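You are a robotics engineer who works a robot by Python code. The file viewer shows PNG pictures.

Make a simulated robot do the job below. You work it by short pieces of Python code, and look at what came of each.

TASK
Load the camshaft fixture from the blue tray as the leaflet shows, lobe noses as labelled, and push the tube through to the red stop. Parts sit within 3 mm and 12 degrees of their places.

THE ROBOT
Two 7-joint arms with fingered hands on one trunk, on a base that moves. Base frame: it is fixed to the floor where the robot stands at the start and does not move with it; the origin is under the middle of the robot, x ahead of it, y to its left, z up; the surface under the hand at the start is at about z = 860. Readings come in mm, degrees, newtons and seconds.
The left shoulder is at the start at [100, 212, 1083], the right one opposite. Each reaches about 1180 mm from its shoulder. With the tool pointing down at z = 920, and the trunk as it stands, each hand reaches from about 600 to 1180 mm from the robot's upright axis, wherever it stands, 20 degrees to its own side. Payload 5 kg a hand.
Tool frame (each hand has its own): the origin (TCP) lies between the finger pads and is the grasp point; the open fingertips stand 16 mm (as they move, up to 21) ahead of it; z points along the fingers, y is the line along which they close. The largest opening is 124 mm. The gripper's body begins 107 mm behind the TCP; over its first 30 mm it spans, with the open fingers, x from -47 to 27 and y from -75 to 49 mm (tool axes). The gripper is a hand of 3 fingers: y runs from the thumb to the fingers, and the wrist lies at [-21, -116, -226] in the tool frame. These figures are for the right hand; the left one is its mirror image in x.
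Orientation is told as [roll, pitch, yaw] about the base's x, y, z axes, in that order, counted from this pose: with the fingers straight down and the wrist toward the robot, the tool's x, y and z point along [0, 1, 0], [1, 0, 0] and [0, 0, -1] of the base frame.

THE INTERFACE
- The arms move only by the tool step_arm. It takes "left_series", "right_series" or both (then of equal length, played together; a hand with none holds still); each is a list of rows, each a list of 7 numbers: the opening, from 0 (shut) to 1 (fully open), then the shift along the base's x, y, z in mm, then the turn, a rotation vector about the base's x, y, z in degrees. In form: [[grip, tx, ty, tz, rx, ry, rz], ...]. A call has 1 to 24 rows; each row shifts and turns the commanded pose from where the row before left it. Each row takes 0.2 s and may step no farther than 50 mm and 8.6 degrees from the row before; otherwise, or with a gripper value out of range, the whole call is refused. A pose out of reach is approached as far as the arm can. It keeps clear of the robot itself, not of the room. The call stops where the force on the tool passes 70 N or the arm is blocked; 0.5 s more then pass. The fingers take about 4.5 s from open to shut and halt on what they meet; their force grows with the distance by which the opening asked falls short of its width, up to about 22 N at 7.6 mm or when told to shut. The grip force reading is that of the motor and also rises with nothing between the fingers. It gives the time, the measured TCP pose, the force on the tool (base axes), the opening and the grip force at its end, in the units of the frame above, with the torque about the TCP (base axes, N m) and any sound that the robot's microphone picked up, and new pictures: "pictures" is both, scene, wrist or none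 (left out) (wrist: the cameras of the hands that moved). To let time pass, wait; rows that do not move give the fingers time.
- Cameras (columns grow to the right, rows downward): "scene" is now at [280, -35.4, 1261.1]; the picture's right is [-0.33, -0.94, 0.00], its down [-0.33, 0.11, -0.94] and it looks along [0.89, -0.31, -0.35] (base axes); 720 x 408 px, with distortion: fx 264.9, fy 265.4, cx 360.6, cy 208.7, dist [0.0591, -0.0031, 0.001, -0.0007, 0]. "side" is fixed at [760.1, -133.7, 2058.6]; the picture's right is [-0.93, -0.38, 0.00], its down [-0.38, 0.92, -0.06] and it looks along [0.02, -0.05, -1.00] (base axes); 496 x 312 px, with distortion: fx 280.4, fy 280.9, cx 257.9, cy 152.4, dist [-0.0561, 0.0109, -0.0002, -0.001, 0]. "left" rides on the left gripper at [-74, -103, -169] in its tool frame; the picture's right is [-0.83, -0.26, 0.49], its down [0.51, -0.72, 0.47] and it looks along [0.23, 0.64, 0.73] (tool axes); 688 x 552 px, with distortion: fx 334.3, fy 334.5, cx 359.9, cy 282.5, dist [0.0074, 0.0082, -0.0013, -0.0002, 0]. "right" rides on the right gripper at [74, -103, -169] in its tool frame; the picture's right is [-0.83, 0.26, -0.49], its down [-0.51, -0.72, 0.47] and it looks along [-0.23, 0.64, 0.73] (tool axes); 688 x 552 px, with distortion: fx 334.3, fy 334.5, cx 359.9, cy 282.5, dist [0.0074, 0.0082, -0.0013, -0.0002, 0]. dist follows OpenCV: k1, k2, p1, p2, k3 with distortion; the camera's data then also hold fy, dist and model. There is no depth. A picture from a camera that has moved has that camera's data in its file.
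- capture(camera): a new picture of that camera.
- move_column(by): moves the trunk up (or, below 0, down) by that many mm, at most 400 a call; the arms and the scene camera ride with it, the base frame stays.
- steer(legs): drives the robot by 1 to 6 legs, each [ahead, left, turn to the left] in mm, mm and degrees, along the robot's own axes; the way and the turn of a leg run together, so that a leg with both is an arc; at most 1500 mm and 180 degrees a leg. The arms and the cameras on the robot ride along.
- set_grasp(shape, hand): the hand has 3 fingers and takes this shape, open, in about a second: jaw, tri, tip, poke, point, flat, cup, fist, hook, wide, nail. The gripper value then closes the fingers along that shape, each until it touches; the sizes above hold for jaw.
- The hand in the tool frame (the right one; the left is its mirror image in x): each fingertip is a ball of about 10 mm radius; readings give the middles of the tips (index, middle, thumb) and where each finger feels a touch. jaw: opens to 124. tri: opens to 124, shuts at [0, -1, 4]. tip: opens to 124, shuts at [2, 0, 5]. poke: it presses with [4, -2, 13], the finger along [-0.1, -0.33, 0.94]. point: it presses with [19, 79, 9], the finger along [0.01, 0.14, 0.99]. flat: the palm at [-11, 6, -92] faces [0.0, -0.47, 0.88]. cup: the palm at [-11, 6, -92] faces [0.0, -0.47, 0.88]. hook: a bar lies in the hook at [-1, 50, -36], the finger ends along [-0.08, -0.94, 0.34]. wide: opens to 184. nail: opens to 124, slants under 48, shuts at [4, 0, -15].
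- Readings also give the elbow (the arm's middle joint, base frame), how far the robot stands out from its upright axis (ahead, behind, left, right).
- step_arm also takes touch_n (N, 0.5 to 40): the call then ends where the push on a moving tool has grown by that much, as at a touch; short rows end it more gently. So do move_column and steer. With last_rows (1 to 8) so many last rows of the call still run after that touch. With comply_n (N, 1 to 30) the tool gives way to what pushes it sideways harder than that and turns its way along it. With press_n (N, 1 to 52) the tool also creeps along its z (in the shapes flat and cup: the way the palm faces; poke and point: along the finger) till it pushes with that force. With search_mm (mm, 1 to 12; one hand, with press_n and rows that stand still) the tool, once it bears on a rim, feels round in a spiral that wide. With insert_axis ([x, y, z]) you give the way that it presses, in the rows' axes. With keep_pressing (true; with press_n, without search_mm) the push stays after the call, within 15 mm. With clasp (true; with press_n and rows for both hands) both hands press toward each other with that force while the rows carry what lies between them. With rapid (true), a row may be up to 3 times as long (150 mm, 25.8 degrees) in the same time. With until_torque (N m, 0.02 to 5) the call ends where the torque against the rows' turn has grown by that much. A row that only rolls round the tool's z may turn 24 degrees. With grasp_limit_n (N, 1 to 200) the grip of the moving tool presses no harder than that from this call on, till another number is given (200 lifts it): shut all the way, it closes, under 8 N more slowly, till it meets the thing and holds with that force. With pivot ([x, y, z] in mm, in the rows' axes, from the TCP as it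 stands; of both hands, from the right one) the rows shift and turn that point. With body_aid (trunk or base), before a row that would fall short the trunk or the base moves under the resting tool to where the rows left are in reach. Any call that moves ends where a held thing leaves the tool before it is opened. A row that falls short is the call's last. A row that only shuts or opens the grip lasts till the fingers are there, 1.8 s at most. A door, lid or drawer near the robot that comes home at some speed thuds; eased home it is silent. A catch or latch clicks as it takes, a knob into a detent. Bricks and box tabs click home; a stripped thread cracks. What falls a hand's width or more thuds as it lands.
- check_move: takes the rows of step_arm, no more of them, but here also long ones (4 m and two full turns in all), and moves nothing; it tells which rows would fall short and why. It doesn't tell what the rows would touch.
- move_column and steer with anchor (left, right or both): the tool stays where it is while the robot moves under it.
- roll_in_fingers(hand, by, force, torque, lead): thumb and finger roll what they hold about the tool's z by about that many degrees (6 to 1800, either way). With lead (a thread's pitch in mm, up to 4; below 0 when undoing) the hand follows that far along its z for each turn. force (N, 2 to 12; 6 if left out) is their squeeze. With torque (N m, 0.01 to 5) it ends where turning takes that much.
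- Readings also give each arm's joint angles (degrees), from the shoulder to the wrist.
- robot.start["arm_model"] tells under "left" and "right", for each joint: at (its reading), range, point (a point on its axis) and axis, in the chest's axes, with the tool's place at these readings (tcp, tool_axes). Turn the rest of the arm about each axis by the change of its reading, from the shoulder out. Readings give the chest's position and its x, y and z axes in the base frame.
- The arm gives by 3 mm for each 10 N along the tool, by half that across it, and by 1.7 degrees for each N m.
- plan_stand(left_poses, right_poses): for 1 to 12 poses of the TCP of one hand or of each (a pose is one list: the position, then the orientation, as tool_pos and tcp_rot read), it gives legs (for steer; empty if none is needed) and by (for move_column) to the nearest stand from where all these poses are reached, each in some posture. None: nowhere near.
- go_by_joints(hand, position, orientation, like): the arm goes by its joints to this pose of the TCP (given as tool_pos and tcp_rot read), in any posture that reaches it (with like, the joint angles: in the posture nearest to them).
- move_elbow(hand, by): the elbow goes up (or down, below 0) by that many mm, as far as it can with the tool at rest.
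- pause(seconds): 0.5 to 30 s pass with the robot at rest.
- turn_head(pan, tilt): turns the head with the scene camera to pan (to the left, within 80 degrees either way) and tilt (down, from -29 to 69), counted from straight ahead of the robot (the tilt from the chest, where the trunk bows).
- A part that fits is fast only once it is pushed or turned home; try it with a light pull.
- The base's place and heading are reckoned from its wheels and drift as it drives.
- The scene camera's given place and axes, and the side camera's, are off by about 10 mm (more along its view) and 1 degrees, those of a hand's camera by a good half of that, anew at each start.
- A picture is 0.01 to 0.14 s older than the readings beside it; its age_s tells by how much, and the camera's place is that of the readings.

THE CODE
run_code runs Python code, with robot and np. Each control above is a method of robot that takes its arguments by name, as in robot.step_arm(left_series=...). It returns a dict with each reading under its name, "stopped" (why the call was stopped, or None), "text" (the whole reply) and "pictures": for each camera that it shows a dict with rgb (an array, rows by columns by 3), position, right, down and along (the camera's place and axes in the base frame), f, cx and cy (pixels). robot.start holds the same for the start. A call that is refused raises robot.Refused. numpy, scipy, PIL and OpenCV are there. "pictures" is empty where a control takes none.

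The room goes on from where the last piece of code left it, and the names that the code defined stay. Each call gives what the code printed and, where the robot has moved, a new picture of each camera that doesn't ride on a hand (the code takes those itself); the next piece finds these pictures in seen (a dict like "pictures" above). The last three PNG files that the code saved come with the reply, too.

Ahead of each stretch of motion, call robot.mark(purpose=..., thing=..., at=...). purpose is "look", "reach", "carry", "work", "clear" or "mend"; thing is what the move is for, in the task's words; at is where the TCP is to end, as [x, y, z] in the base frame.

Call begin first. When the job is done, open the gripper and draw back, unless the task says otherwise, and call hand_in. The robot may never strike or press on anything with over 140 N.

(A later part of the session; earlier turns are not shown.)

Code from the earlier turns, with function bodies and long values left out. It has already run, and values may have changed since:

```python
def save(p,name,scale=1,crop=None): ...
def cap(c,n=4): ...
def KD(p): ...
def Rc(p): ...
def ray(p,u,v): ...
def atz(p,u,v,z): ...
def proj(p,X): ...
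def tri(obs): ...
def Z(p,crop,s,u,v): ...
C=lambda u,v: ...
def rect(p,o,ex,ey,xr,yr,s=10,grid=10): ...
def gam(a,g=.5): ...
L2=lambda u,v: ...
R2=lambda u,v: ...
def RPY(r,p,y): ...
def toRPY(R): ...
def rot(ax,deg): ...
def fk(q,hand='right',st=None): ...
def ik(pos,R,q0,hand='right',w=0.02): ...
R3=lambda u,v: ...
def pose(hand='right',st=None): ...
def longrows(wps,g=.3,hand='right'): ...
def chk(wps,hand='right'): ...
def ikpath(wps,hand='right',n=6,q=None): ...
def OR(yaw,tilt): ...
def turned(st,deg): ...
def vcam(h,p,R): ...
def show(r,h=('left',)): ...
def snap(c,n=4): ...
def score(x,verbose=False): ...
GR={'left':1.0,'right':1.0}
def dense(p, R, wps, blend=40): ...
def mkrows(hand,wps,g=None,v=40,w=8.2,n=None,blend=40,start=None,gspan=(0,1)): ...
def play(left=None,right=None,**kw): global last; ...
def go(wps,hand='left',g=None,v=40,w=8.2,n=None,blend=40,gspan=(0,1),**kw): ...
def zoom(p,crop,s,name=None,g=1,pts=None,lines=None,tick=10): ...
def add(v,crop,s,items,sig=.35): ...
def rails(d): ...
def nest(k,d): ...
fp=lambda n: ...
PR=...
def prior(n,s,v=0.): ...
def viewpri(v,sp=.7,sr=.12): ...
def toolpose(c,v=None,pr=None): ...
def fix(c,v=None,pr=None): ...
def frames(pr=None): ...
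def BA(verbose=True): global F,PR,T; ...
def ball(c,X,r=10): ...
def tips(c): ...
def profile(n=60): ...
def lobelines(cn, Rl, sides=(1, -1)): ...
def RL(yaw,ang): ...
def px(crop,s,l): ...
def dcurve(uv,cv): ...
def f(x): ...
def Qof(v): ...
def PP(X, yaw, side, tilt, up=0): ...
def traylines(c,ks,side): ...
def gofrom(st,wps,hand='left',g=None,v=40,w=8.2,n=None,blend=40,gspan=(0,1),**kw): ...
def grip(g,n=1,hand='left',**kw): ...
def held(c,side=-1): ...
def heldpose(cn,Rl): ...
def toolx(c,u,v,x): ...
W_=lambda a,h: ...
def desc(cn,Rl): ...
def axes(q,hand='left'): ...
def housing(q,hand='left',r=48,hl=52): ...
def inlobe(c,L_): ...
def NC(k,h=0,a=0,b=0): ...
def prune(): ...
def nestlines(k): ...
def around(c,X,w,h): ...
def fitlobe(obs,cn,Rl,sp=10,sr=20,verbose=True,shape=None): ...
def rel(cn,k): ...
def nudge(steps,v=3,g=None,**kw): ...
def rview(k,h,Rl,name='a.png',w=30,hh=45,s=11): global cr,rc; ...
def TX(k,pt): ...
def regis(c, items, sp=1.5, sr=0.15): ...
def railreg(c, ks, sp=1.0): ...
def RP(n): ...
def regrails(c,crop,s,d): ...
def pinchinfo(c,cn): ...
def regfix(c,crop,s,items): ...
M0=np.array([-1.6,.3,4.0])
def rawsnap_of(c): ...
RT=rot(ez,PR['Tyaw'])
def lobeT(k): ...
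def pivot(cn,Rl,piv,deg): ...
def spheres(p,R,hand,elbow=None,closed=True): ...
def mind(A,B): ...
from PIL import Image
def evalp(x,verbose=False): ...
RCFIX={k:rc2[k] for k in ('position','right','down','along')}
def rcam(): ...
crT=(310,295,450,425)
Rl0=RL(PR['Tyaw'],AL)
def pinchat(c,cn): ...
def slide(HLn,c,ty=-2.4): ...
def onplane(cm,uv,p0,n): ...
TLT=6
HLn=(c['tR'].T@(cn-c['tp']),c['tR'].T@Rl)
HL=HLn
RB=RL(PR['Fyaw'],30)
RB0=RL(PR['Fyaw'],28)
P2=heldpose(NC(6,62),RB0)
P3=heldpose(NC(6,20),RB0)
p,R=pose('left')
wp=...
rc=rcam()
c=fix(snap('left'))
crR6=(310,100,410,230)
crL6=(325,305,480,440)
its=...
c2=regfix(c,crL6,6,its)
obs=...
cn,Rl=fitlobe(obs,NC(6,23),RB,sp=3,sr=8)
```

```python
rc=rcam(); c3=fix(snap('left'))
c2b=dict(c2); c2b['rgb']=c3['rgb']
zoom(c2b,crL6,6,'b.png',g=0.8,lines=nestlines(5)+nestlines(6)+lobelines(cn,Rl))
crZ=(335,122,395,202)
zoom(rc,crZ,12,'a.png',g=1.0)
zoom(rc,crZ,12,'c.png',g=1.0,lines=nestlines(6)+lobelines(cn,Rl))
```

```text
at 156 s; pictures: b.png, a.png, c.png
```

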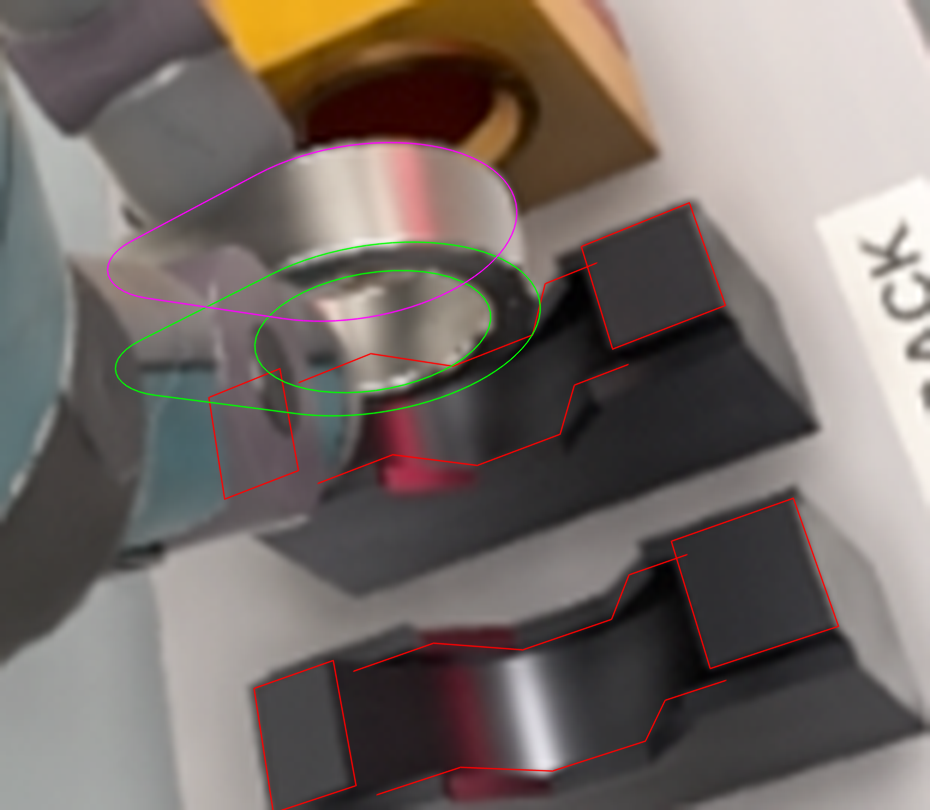

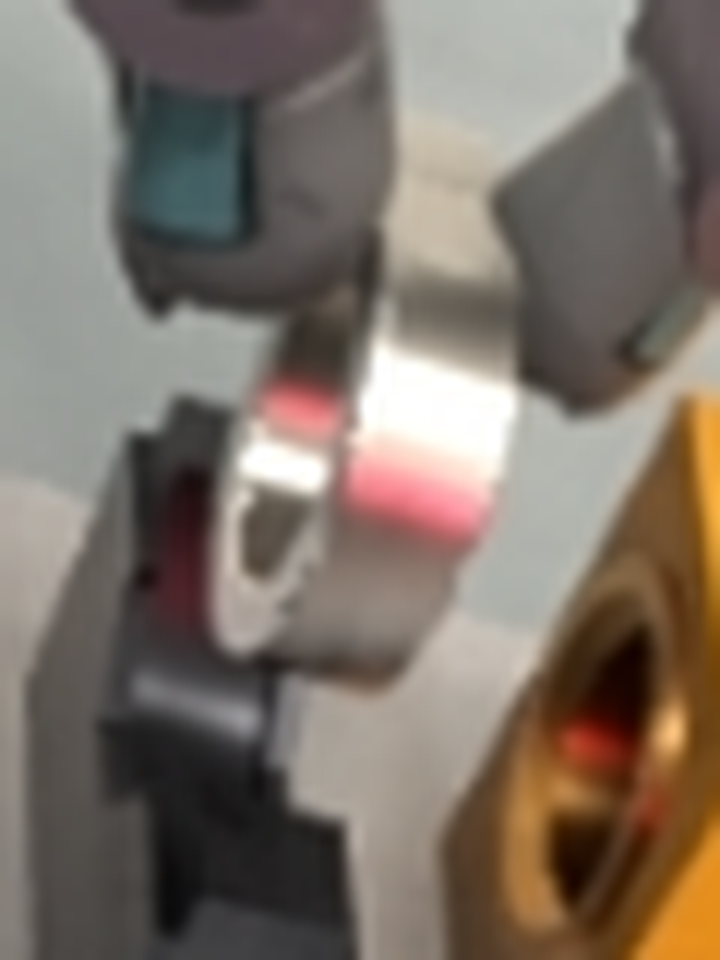

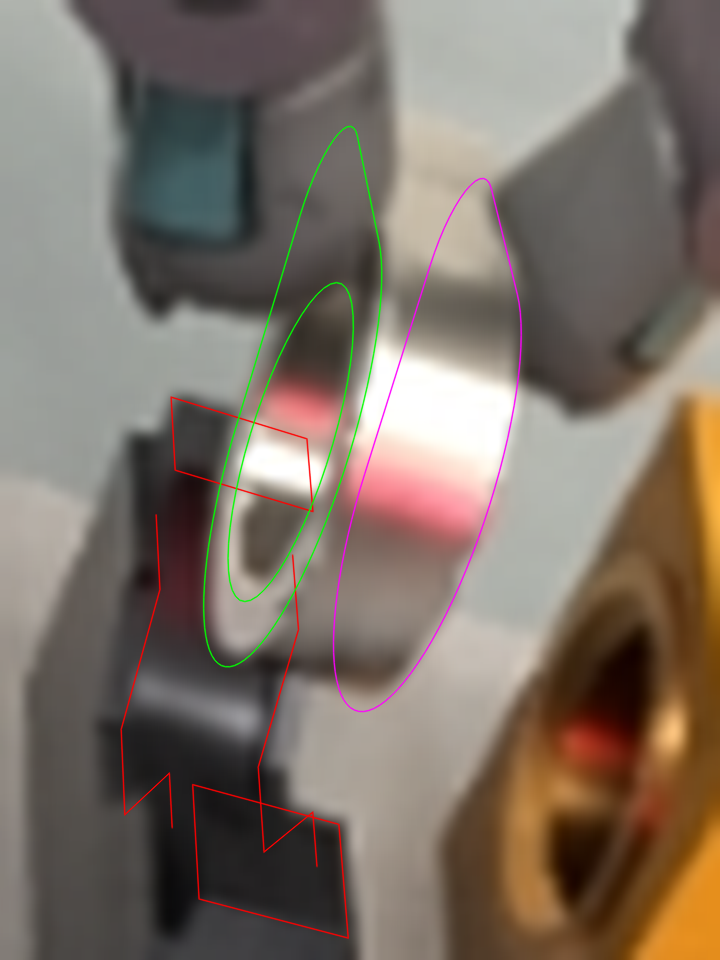

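```python
its=nest(6,{'-A,W,0':(227,955),'-A,-W,0':(357,988),'A,w,H':(317,440),'-A,w,H':(335,772),'-ad,-w,H':(431,724)})+nest(5,{'-A,-W,0':(102,930),'A,w,H':(62,360),'A,-w,H':(160,391)})
rc6=regfix(rc,crR6,8,its)
RCFIX34=dict(RCFIX); RCFIX={k:rc6[k] for k in ('position','right','down','along')}
obs=obs[:3]+[(rc6,'o',1,px(crZ,12,[(250,390),(225,470),(212,560),(214,630),(238,657),(275,635),(345,470),(368,330)])),
(rc6,'b',1,px(crZ,12,[(258,581),(240,540),(305,530)])),
(rc6,'o',-1,px(crZ,12,[(520,330),(516,410),(496,510),(452,600),(410,665),(368,690),(490,152)]))]
cn,Rl=fitlobe(obs,NC(6,22,1,-1),RB,sp=3,sr=8); desc(cn,Rl); print(rel(cn,6)); pinchinfo(c2,cn)
print(c2['tR'].T@(cn-c2['tp']),HL[0])
zoom(c2,crL6,6,'b.png',g=0.6,lines=nestlines(5)+nestlines(6)+lobelines(cn,Rl))
zoom(rc6,crZ,12,'a.png',g=0.8,lines=nestlines(6)+lobelines(cn,Rl))
```

```text
regis [ 0.54  0.26 -0.61  0.01  0.    0.01] 0.11630601594275625
d [ 0.06  0.48  0.05  0.87  4.78 -0.71] sd [0.22 0.17 0.32 0.4  1.43 0.64] res px 0.400678432207126
centre [ 596.03 -601.8   927.22] yaw 2.2 lean 1.1 nose 25.2 lowest 909.5
[ 1.08 -0.52 22.05]
touch [ 9.11 -6.32 15.85] touch-mid [ 1.5 -6.9 -0.4]
touch [ 8.92  5.65 15.99] touch-mid [-1.4  7.8  1. ]
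[-10.49  -2.08  20.09] [-10.13  -2.1   20.17]
at 156 s; pictures: b.png, a.png
```

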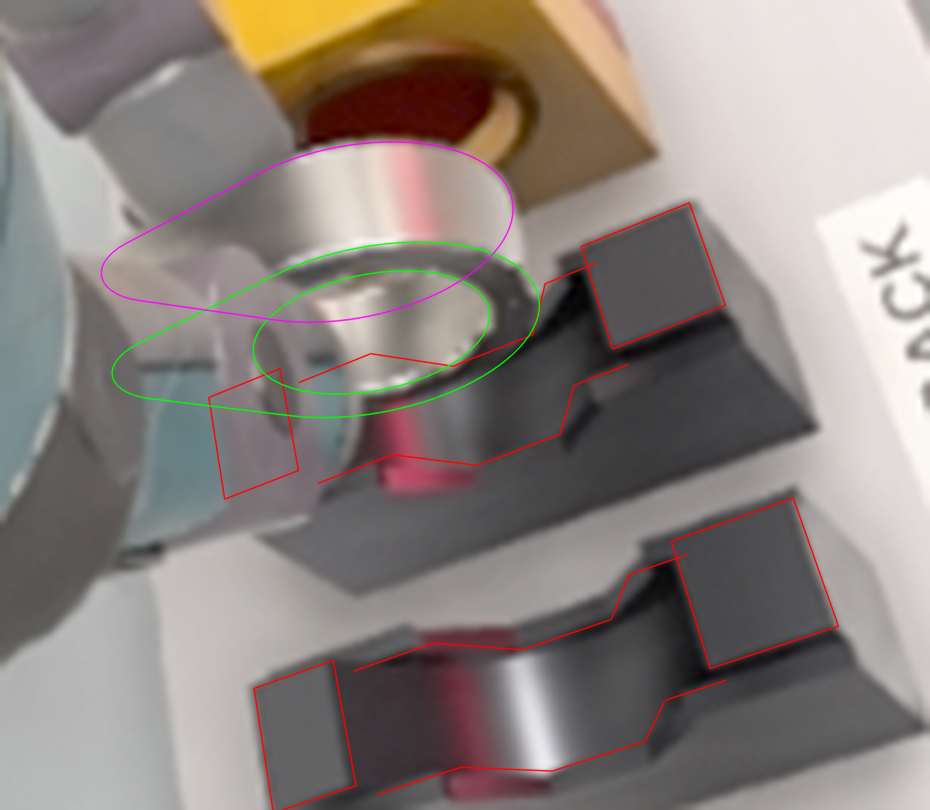

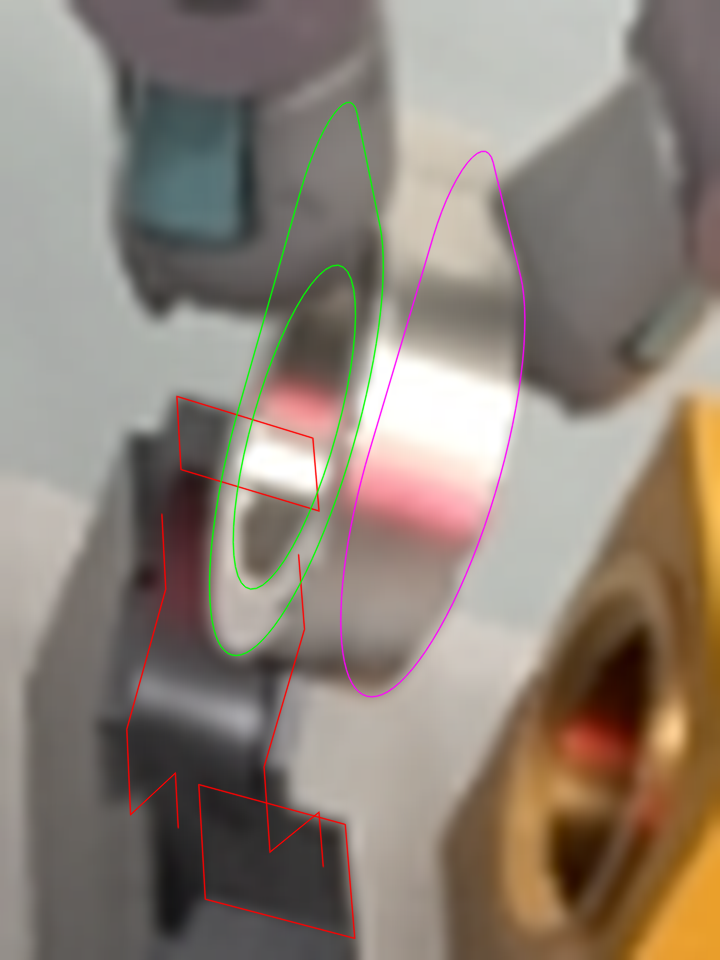

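```python
HL=(c2['tR'].T@(cn-c2['tp']),c2['tR'].T@Rl)
RB1=RL(PR['Fyaw'],29)
gofrom((c2['tp'],c2['tR']),[heldpose(NC(6,12),RB1)],v=3.5,w=2,touch_n=3)
c=fix(snap('left')); rc=rcam()
crZ=(330,128,390,208)
zoom(rc,crZ,12,'a.png',g=0.8,lines=nestlines(6)+lobelines(NC(6,12),RB1))
zoom(c,crL6,6,'b.png',g=0.6,lines=nestlines(5)+nestlines(6)+lobelines(NC(6,12),RB1))
```

```text
t 157.1 stopped None base [0.5, -0.1, -20.4]
left [603.1, -601.6, 936.4] [3.3, -5.1, -81.7] F [-0.2, 0.0, -0.8] T [0.03, -0.02, -0.01] open 6.6 gf 11.3 tips [[-3.8, 13.0, 5.0], [12.0, -2.7, -71.0], [0.1, -13.6, 2.7]] q [140.2, 1.0, -99.4, 77.5, 88.8, -44.6, 20.1] elbow [597.5, -25.6, 1188.1]
{'left_touch': [[-2.0, 5.7, 4.8], None, [-0.6, -4.7, 3.8]], "left joints allow a turn about the tool's z of": [80.0, -110.0]}
at 157 s; pictures: scene, side, a.png, b.png
```

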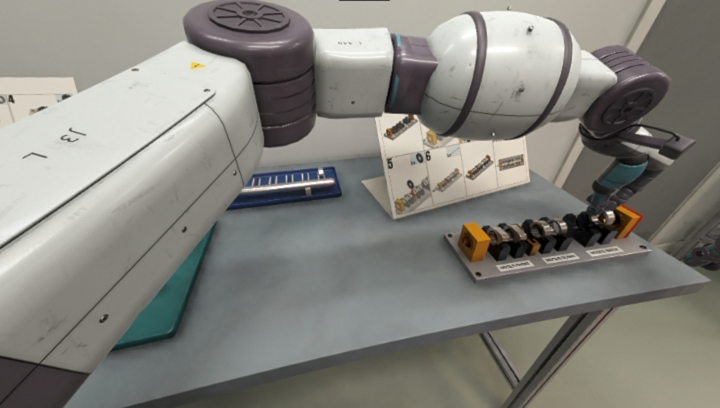

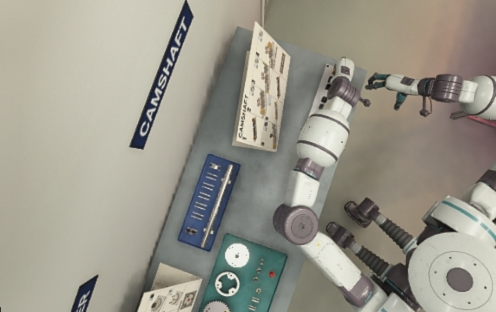

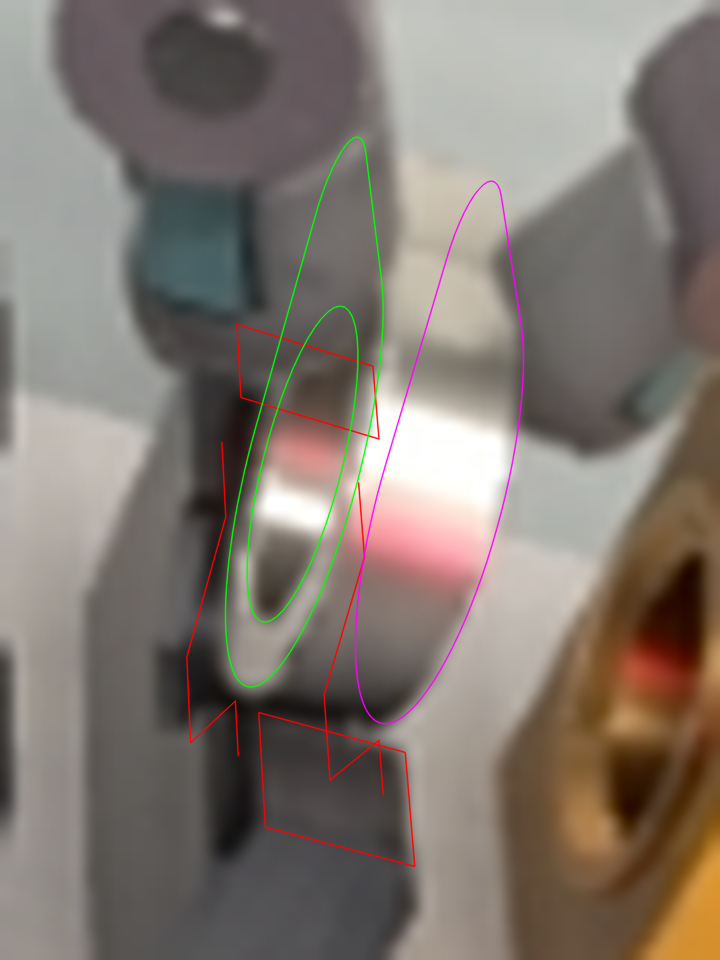

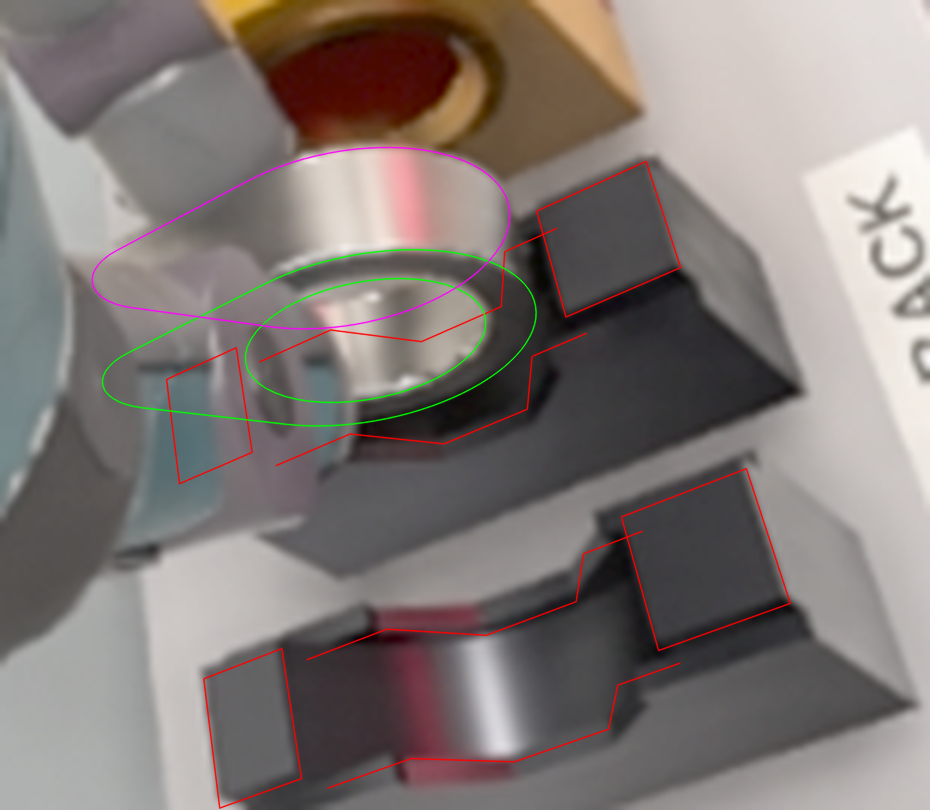

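```python
nudge([(0,0,-11.3)],v=2,touch_n=3)
c=fix(snap('left')); rc=rcam()
crZ=(325,135,395,215)
zoom(rc,crZ,12,'a.png',g=0.8,lines=nestlines(6)+lobelines(NC(6,0),RB))
zoom(c,crL6,6,'b.png',g=0.6,lines=nestlines(5)+nestlines(6)+lobelines(NC(6,0),RB))
```

```text
t 159.1 stopped None base [0.5, -0.2, -20.4]
left [602.9, -600.0, 925.9] [3.3, -5.1, -81.8] F [0.0, -1.4, -0.1] T [0.0, 0.02, 0.0] open 7.7 gf 11.6 tips [[-3.8, 13.0, 5.0], [12.0, -2.7, -71.0], [0.1, -13.6, 2.7]] q [140.3, 1.0, -100.7, 78.0, 88.7, -43.4, 20.6] elbow [596.6, -25.7, 1188.0]
{'left_touch': [[-2.2, 5.5, 5.2], None, [-0.7, -5.6, 4.5]], "left joints allow a turn about the tool's z of": [80.0, -110.0]}
at 159 s; pictures: scene, side, a.png, b.png
```

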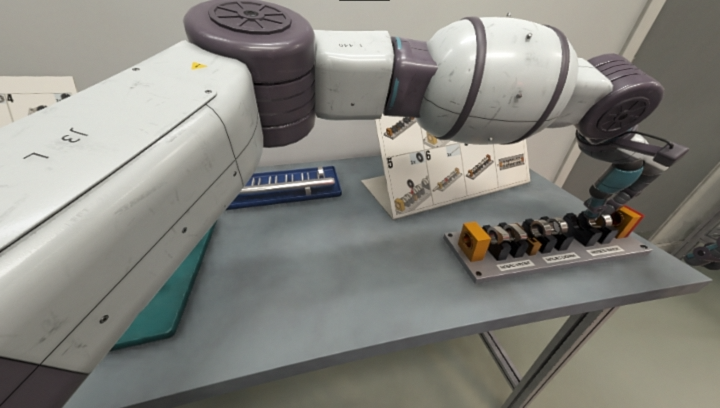

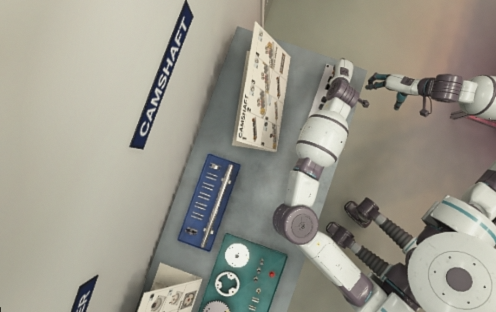

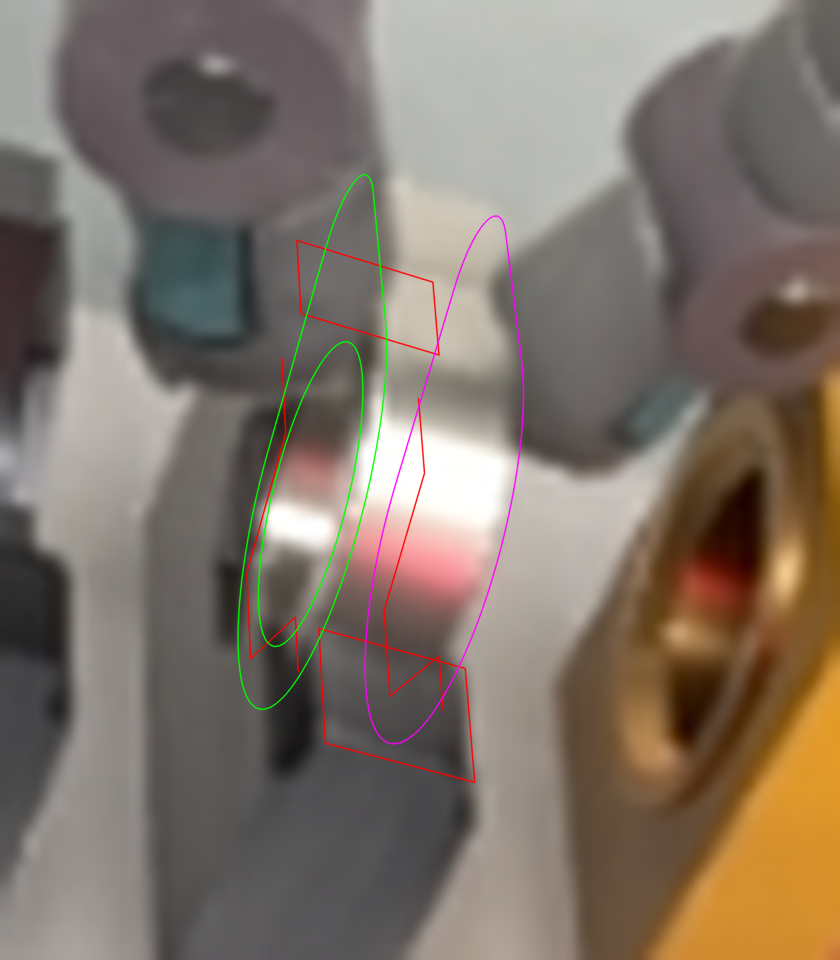

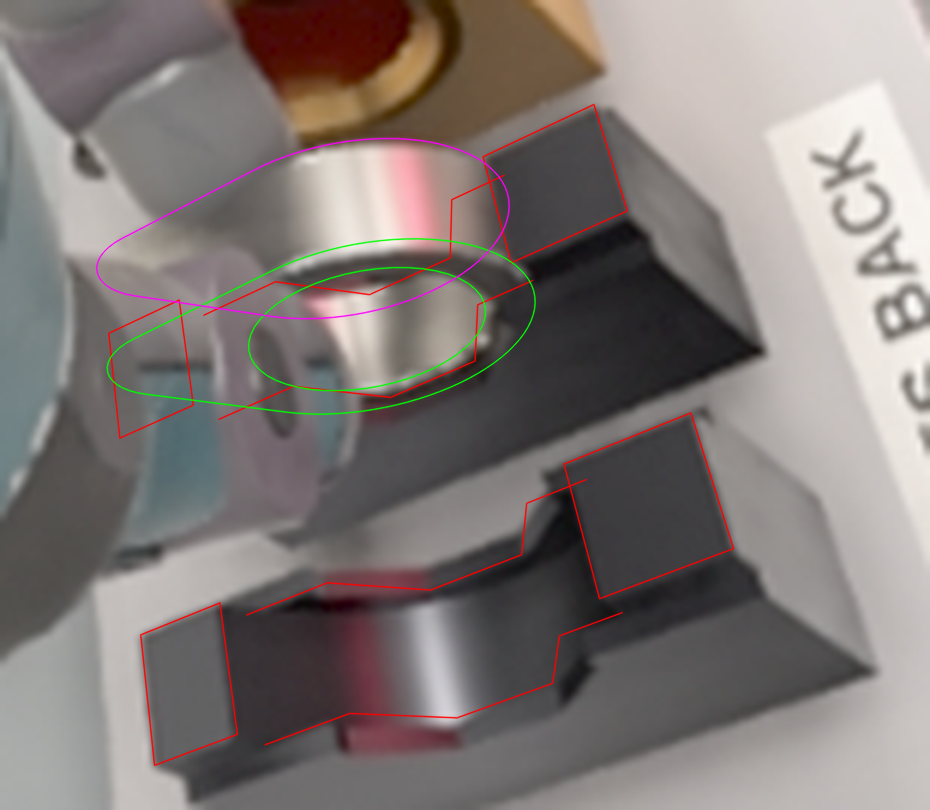

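```python
TP2=np.array([15.9,0,0.6])
PG=PP(TX(5,TP2)+[-0.9,0,0],PR['Tyaw'],-90,TLT,0); PH=PP(TX(5,TP2)+[-0.9,0,0],PR['Tyaw'],-90,TLT,25)
p,R=pose('left')
wp=[(p+[-3,25,62],R),(np.array([590,-380,995.]),R),(np.array([615,-160,995.]),R),(np.array([790,-65,975.]),PH[1]),(PH[0]+[-15,0,40],PH[1]),PH]
print(robot.check_move(left_series=longrows(wp+[PG],0.12,'left'))['text'][:200])
edge=np.array([(*(np.array([719,-231,862.])*(1-t)+t*np.array([866,-197,1122.])),0) for t in np.linspace(0,1,30)])
print(min(mind(spheres(a[0]*(1-t)+b[0]*t,b[1],'left'),edge)[0] for a,b in zip(wp[:-1],wp[1:]) for t in np.linspace(0,1,10)))
assert abs(toRPY(PH[1])[2]+81.5)<2
robot.mark(purpose="clear",thing="lobe in the far NOSES BACK nest",at=[float(v) for v in p+[0,0,16]])
grip(0.118,1)
go([(p+[0,0,16],R)],v=6)
rc=rcam(); c=fix(snap('left'))
zoom(rc,crZ,12,'a.png',g=0.8,lines=lobelines(NC(6,0),RB))
zoom(c,crL6,6,'b.png',g=0.6,lines=nestlines(6)+lobelines(NC(6,0),RB))
```

```text
every row is in reach
left fingertips at the last pose, as now bent (base frame): [[950.0, -88.0, 881.0], [970.0, -65.0, 954.0], [949.0, -61.0, 881.0]]
75.6
t 160.6 stopped None base [0.5, -0.1, -20.4]
left [603.2, -600.1, 925.4] [3.3, -5.1, -81.7] F [-0.2, 0.7, 0.0] T [-0.01, 0.02, -0.03] open 14.0 gf 0.2 tips [[-2.1, 17.1, 4.7], [12.3, -3.6, -63.9], [-0.2, -18.3, 3.4]] q [140.3, 1.0, -100.7, 78.0, 88.7, -43.4, 20.6] elbow [596.6, -23.1, 1185.9]
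{'left_mean force': [-0.19, -0.32, 0.52], 'right_mean force': [-0.12, 0.12, 0.0], "left joints allow a turn about the tool's z of": [80.0, -110.0]}
t 162.0 stopped None base [0.6, -0.1, -20.4]
left [602.8, -601.0, 941.0] [3.3, -5.1, -81.6] F [0.3, 0.7, -0.9] T [0.02, 0.0, -0.02] open 14.3 gf 0.0 tips [[-2.1, 17.1, 4.7], [13.1, -4.2, -56.8], [-0.2, -18.3, 3.4]] q [141.0, 1.1, -99.5, 77.8, 89.5, -44.7, 20.1] elbow [596.8, -23.5, 1190.7]
{"left joints allow a turn about the tool's z of": [80.0, -110.0]}
at 162 s; pictures: scene, side, a.png, b.png
```

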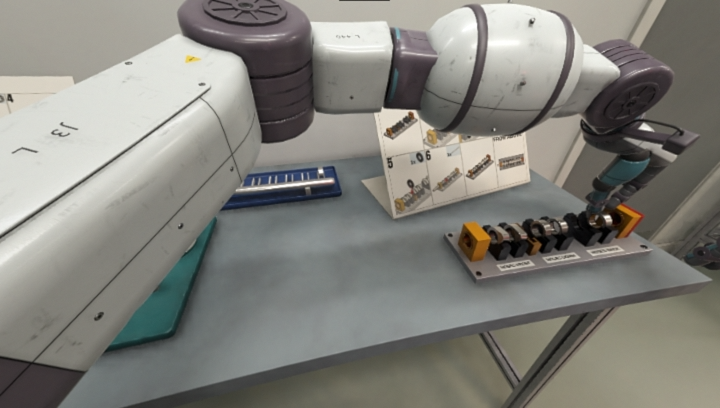

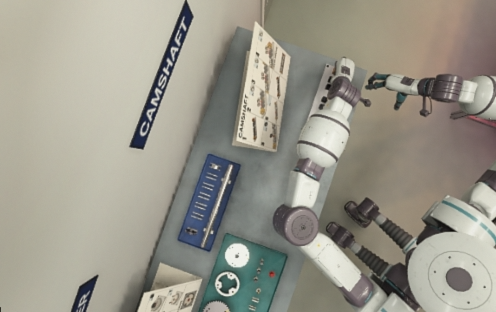

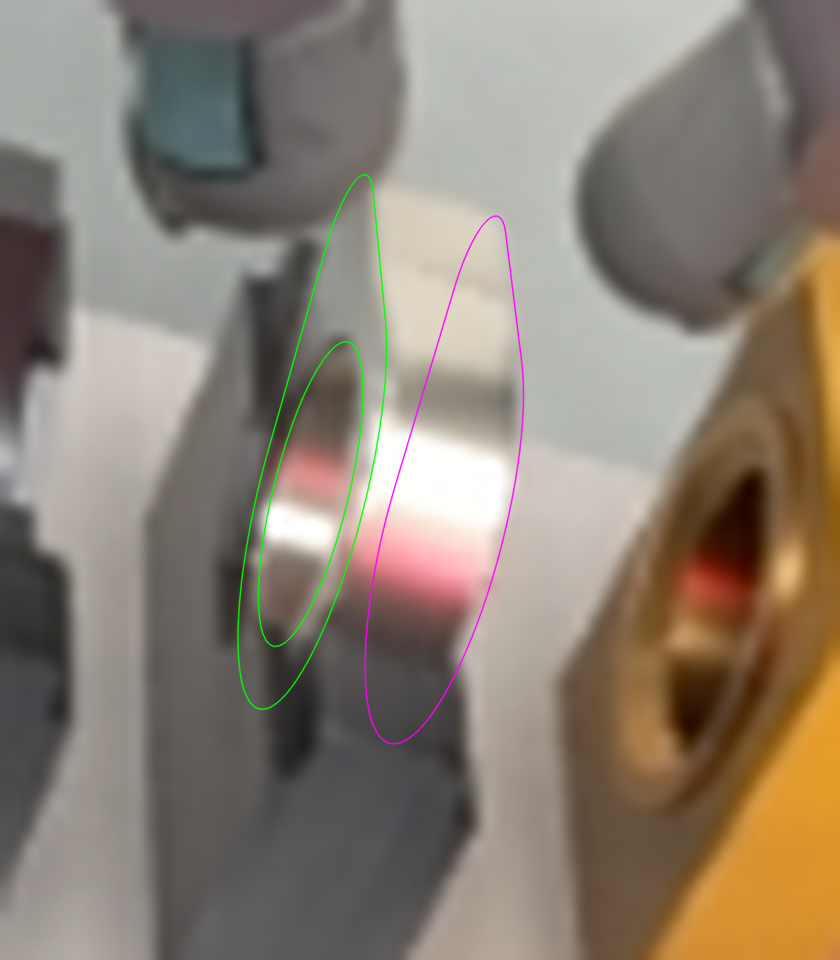

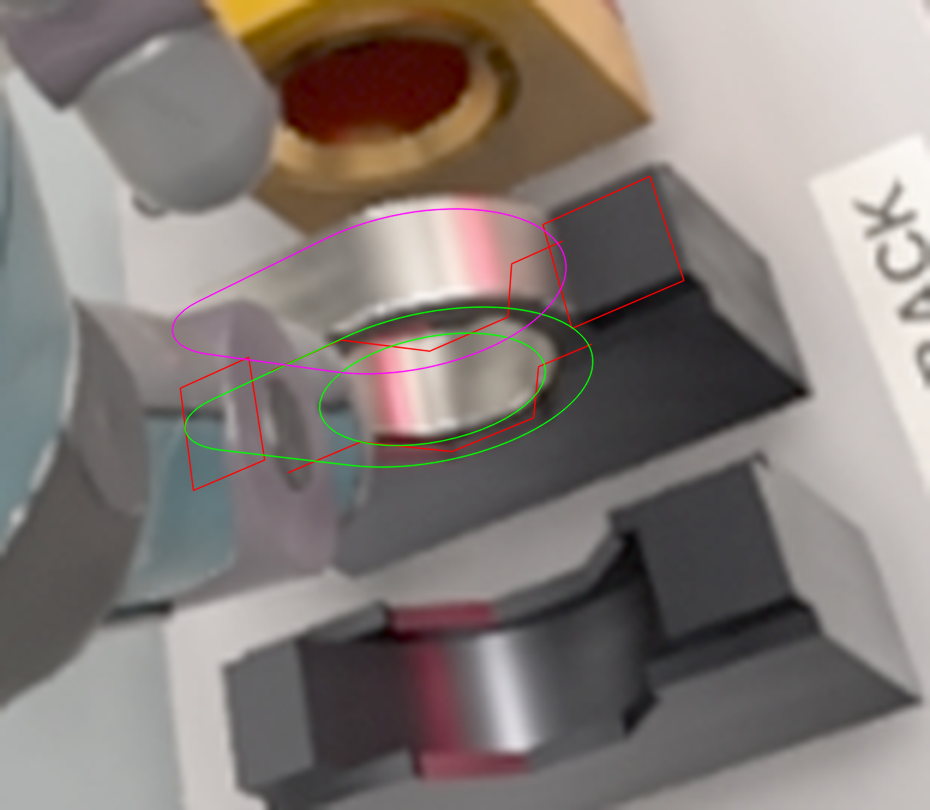

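```python
robot.mark(purpose="reach",thing="sixth lobe in the blue tray",at=[float(v) for v in PG[0]])
go(wp,v=42,g=0.145,gspan=(0.3,0.35))
c=fix(snap('left')); c=fix(snap('left'))
zoom(c,crT,6,'c.png',g=0.7,lines=traylines(c,[4,5],1))
zoom(c,crT,6,'b.png',g=0.9)
Image.fromarray(c['rgb']).save('a.png')
CT5=c
```

```text
t 167.2 stopped None base [0.5, -0.2, -20.4]
left [952.0, -73.8, 910.4] [-6.3, -4.2, -81.7] F [-0.1, 0.6, 0.1] T [0.0, 0.05, -0.01] open 17.1 gf 0.1 tips [[-1.8, 18.9, 5.4], [13.1, -4.2, -56.8], [-0.3, -21.0, 4.0]] q [131.7, 44.0, -93.8, 64.1, 126.7, -65.3, -46.4] elbow [620.1, 323.8, 1106.5]
{"left joints allow a turn about the tool's z of": [50.0, -200.0]}
at 167 s; pictures: scene, side, c.png, b.png, a.png
```

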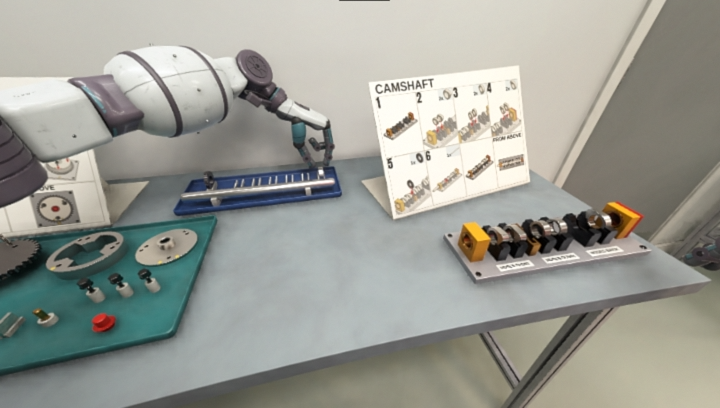

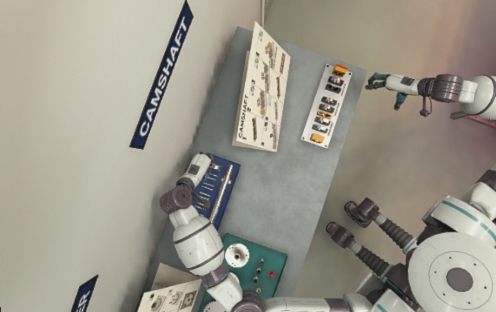

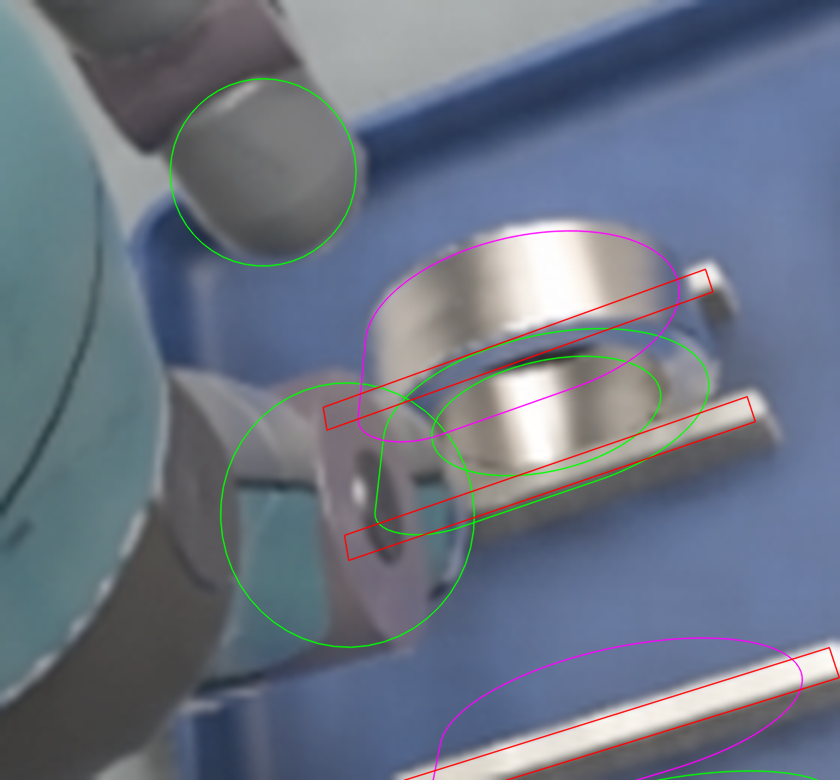

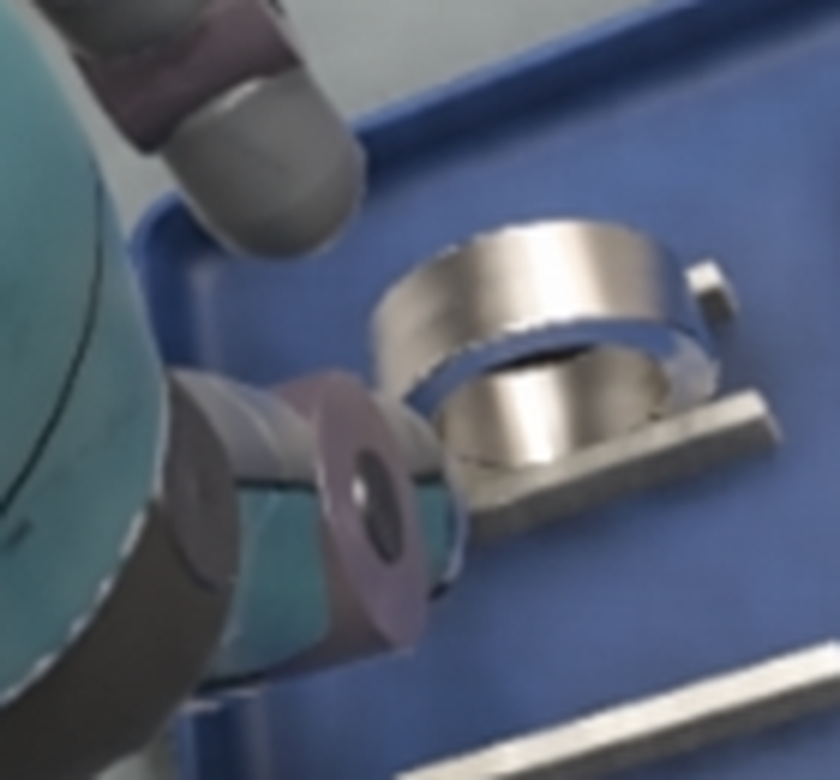

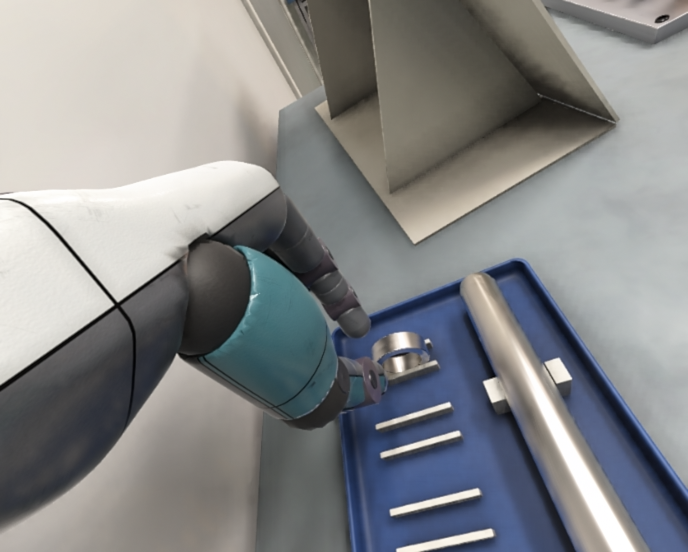

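```python
obs=[(c,'o',-1,px(crT,6,[(372,325),(400,280),(460,245),(550,220),(620,225),(672,255)])),
(c,'o',1,px(crT,6,[(415,392),(470,352),(530,328),(610,319),(680,333),(718,378)])),
(c,'b',1,px(crT,6,[(440,412),(490,374),(570,349),(640,352),(668,385),(520,468)]))]
cn,Rl=fitlobe(obs,lobeT(5),Rl0,sp=1.0,sr=0.5); desc(cn,Rl); print(cn-lobeT(5))
LC=cn.copy()
PG=PP(TX(5,TP2)+(cn-lobeT(5)),PR['Tyaw'],-90,TLT,0.7)
gofrom((c['tp'],c['tR']),[PG],v=5,touch_n=4)
c=fix(snap('left'))
print(PG[0],c['tp'])
zoom(c,crT,6,'c.png',g=0.7,lines=lobelines(LC,Rl0))
zoom(c,crT,6,'a.png',g=0.9)
```

```text
d [-1.1  -0.27  0.74 -0.21  0.    0.2 ] sd [0.21 0.44 0.74 0.42 0.5  0.4 ] res px 0.2678787584364989
centre [932.81 -75.66 881.34] yaw 2.8 lean -0.1 nose -31.8 lowest 863.7
[-1.1  -0.27  0.74]
t 168.9 stopped None base [0.5, -0.2, -20.4]
left [949.2, -74.9, 888.5] [-6.3, -4.0, -81.2] F [-0.2, -0.5, -0.3] T [-0.01, -0.01, 0.01] open 17.1 gf 0.1 tips [[-1.8, 18.9, 5.4], [13.1, -4.2, -56.8], [-0.3, -21.0, 4.0]] q [130.0, 44.5, -93.5, 65.3, 125.8, -63.5, -46.1] elbow [616.8, 325.2, 1097.3]
{"left joints allow a turn about the tool's z of": [60.0, -200.0]}
[950.61 -74.11 886.41] [950.   -74.58 887.7 ]
at 169 s; pictures: scene, side, c.png, a.png
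```

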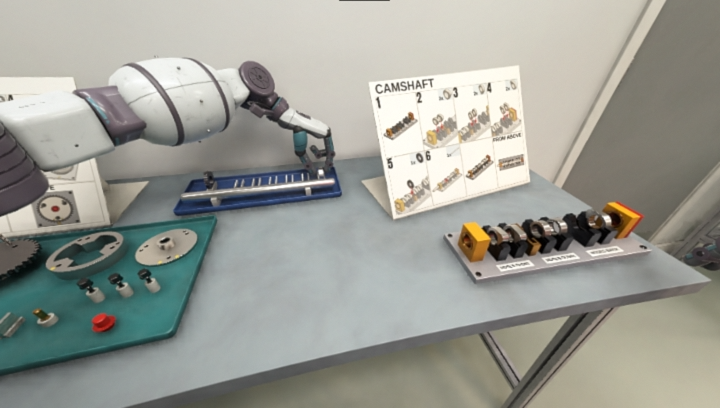

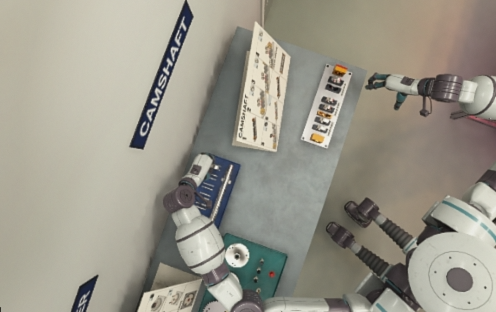

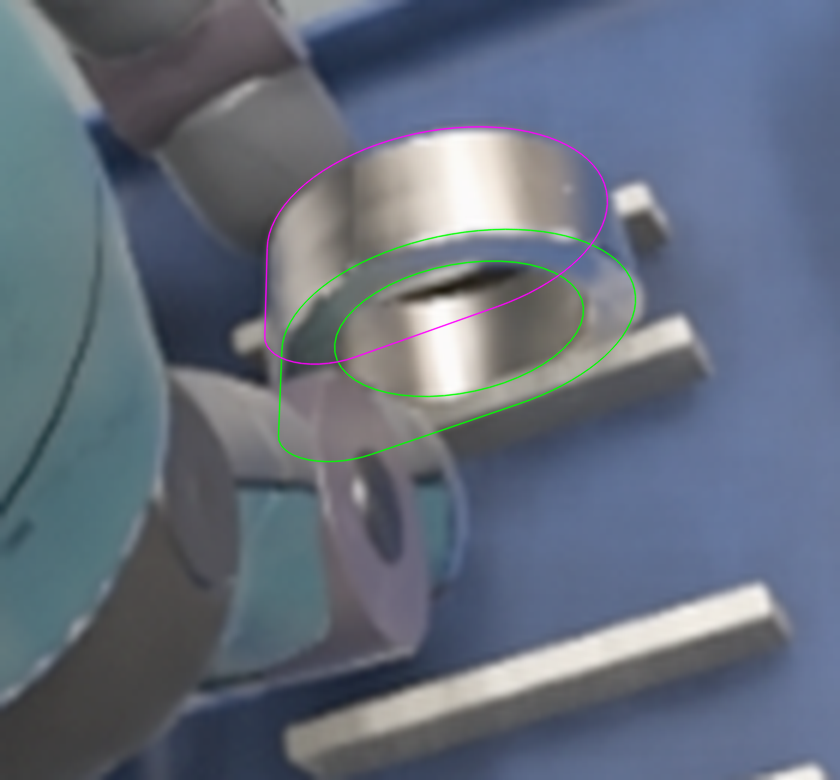

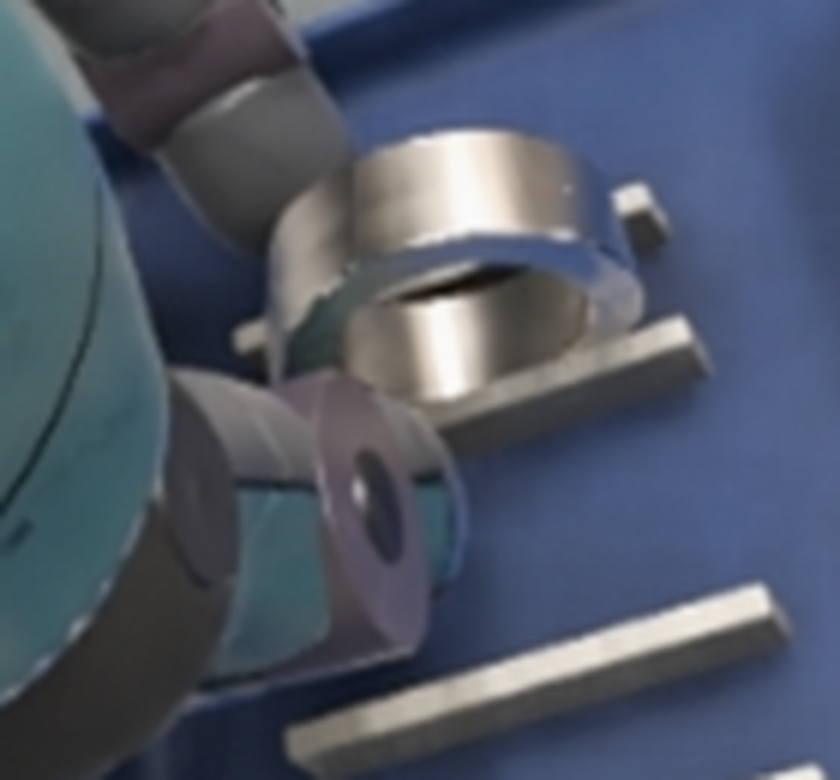

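```python
obs=[(c,'o',-1,px(crT,6,[(269,310),(270,245),(300,195),(352,160),(425,133),(495,130),(565,148),(605,182)])),
(c,'o',1,px(crT,6,[(288,347),(326,295),(386,258),(465,236),(545,235),(605,252),(643,302)])),
(c,'b',1,px(crT,6,[(340,340),(376,300),(445,270),(525,266),(575,287),(591,318),(570,353),(435,403)]))]
cn,Rl=fitlobe(obs,LC,Rl0,sp=1.5,sr=0.5)
m=pinchat(c,cn)
dl=np.array([16.2,0.0,-0.4])-m; print(dl)
assert np.linalg.norm(dl)<5
nudge([tuple(dl)],v=2)
c=fix(snap('left'))
zoom(c,crT,6,'a.png',g=0.9,lines=lobelines(c['tp']+c['tR']@M0-RT@np.array([16.2,0,-0.4]),Rl0))
```

```text
d [-0.6   1.09  0.57  0.06  0.01  0.37] sd [0.21 0.44 0.67 0.36 0.48 0.39] res px 0.17064615367950983
pinch [15.81 -1.58  2.03] r 15.938228380383046 ang 7.299575701256545
[ 0.39  1.58 -2.43]
t 170.1 stopped None base [0.5, -0.1, -20.4]
left [950.0, -70.8, 884.6] [-6.3, -4.1, -81.2] F [0.0, -0.1, 0.3] T [0.03, 0.01, 0.01] open 17.1 gf 0.0 tips [[-1.8, 18.9, 5.4], [13.1, -4.2, -56.8], [-0.3, -21.0, 4.0]] q [129.7, 44.7, -93.4, 65.5, 125.7, -63.3, -46.2] elbow [616.8, 327.4, 1096.6]
{"left joints allow a turn about the tool's z of": [60.0, -200.0]}
at 170 s; pictures: scene, side, a.png
```

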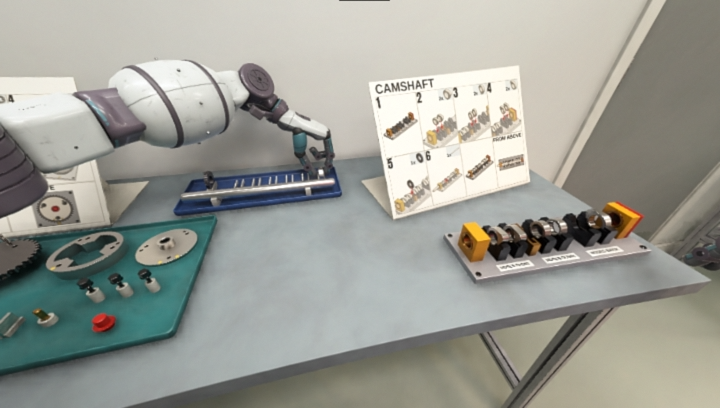

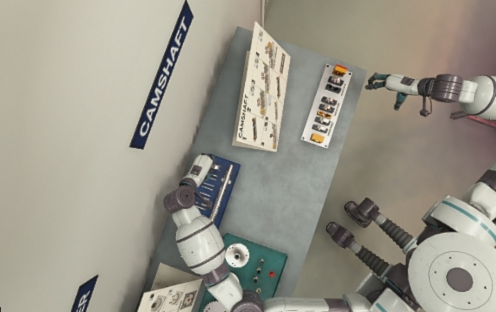

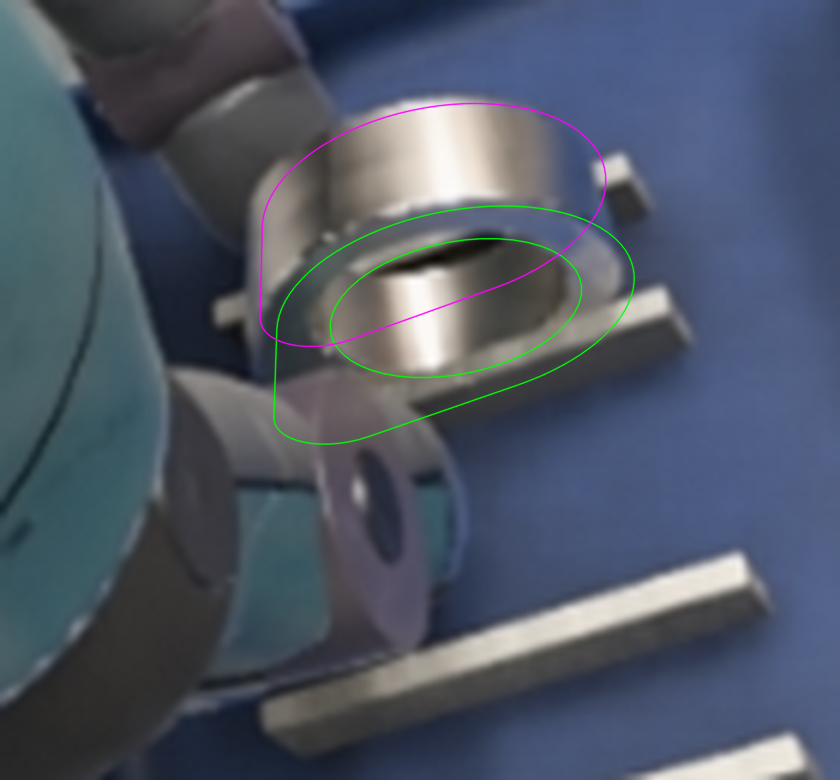

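```python
GR['left']=0.056
play(left=[[0.145,1.2,-0.5,0.3,0,0,0],[0.056,0,0,0,0,0,0],[0.056,0,0,0,0,0,0]])
c=fix(snap('left'))
zoom(c,crT,6,'a.png',g=0.9,lines=lobelines(c['tp']+c['tR']@M0-RT@np.array([16.2,0,-0.4]),Rl0))
```

```text
t 171.6 stopped None base [0.5, -0.1, -20.4]
left [950.8, -72.9, 884.2] [-6.2, -4.1, -81.2] F [-0.2, -0.3, 0.2] T [-0.01, -0.02, -0.01] open 8.6 gf 9.0 tips [[-3.1, 14.0, 4.7], [12.9, -3.9, -64.6], [-0.5, -14.2, 2.7]] q [129.7, 44.5, -93.3, 65.1, 125.7, -63.5, -46.4] elbow [619.4, 327.1, 1097.7]
{'left_mean force': [-0.11, -0.92, 0.37], 'left_touch': [[-1.9, 7.5, 5.4], None, [-0.5, -6.0, 4.2]], 'right_mean force': [-0.15, -0.04, -0.04], "left joints allow a turn about the tool's z of": [60.0, -200.0]}
at 172 s; pictures: scene, side, a.png
```

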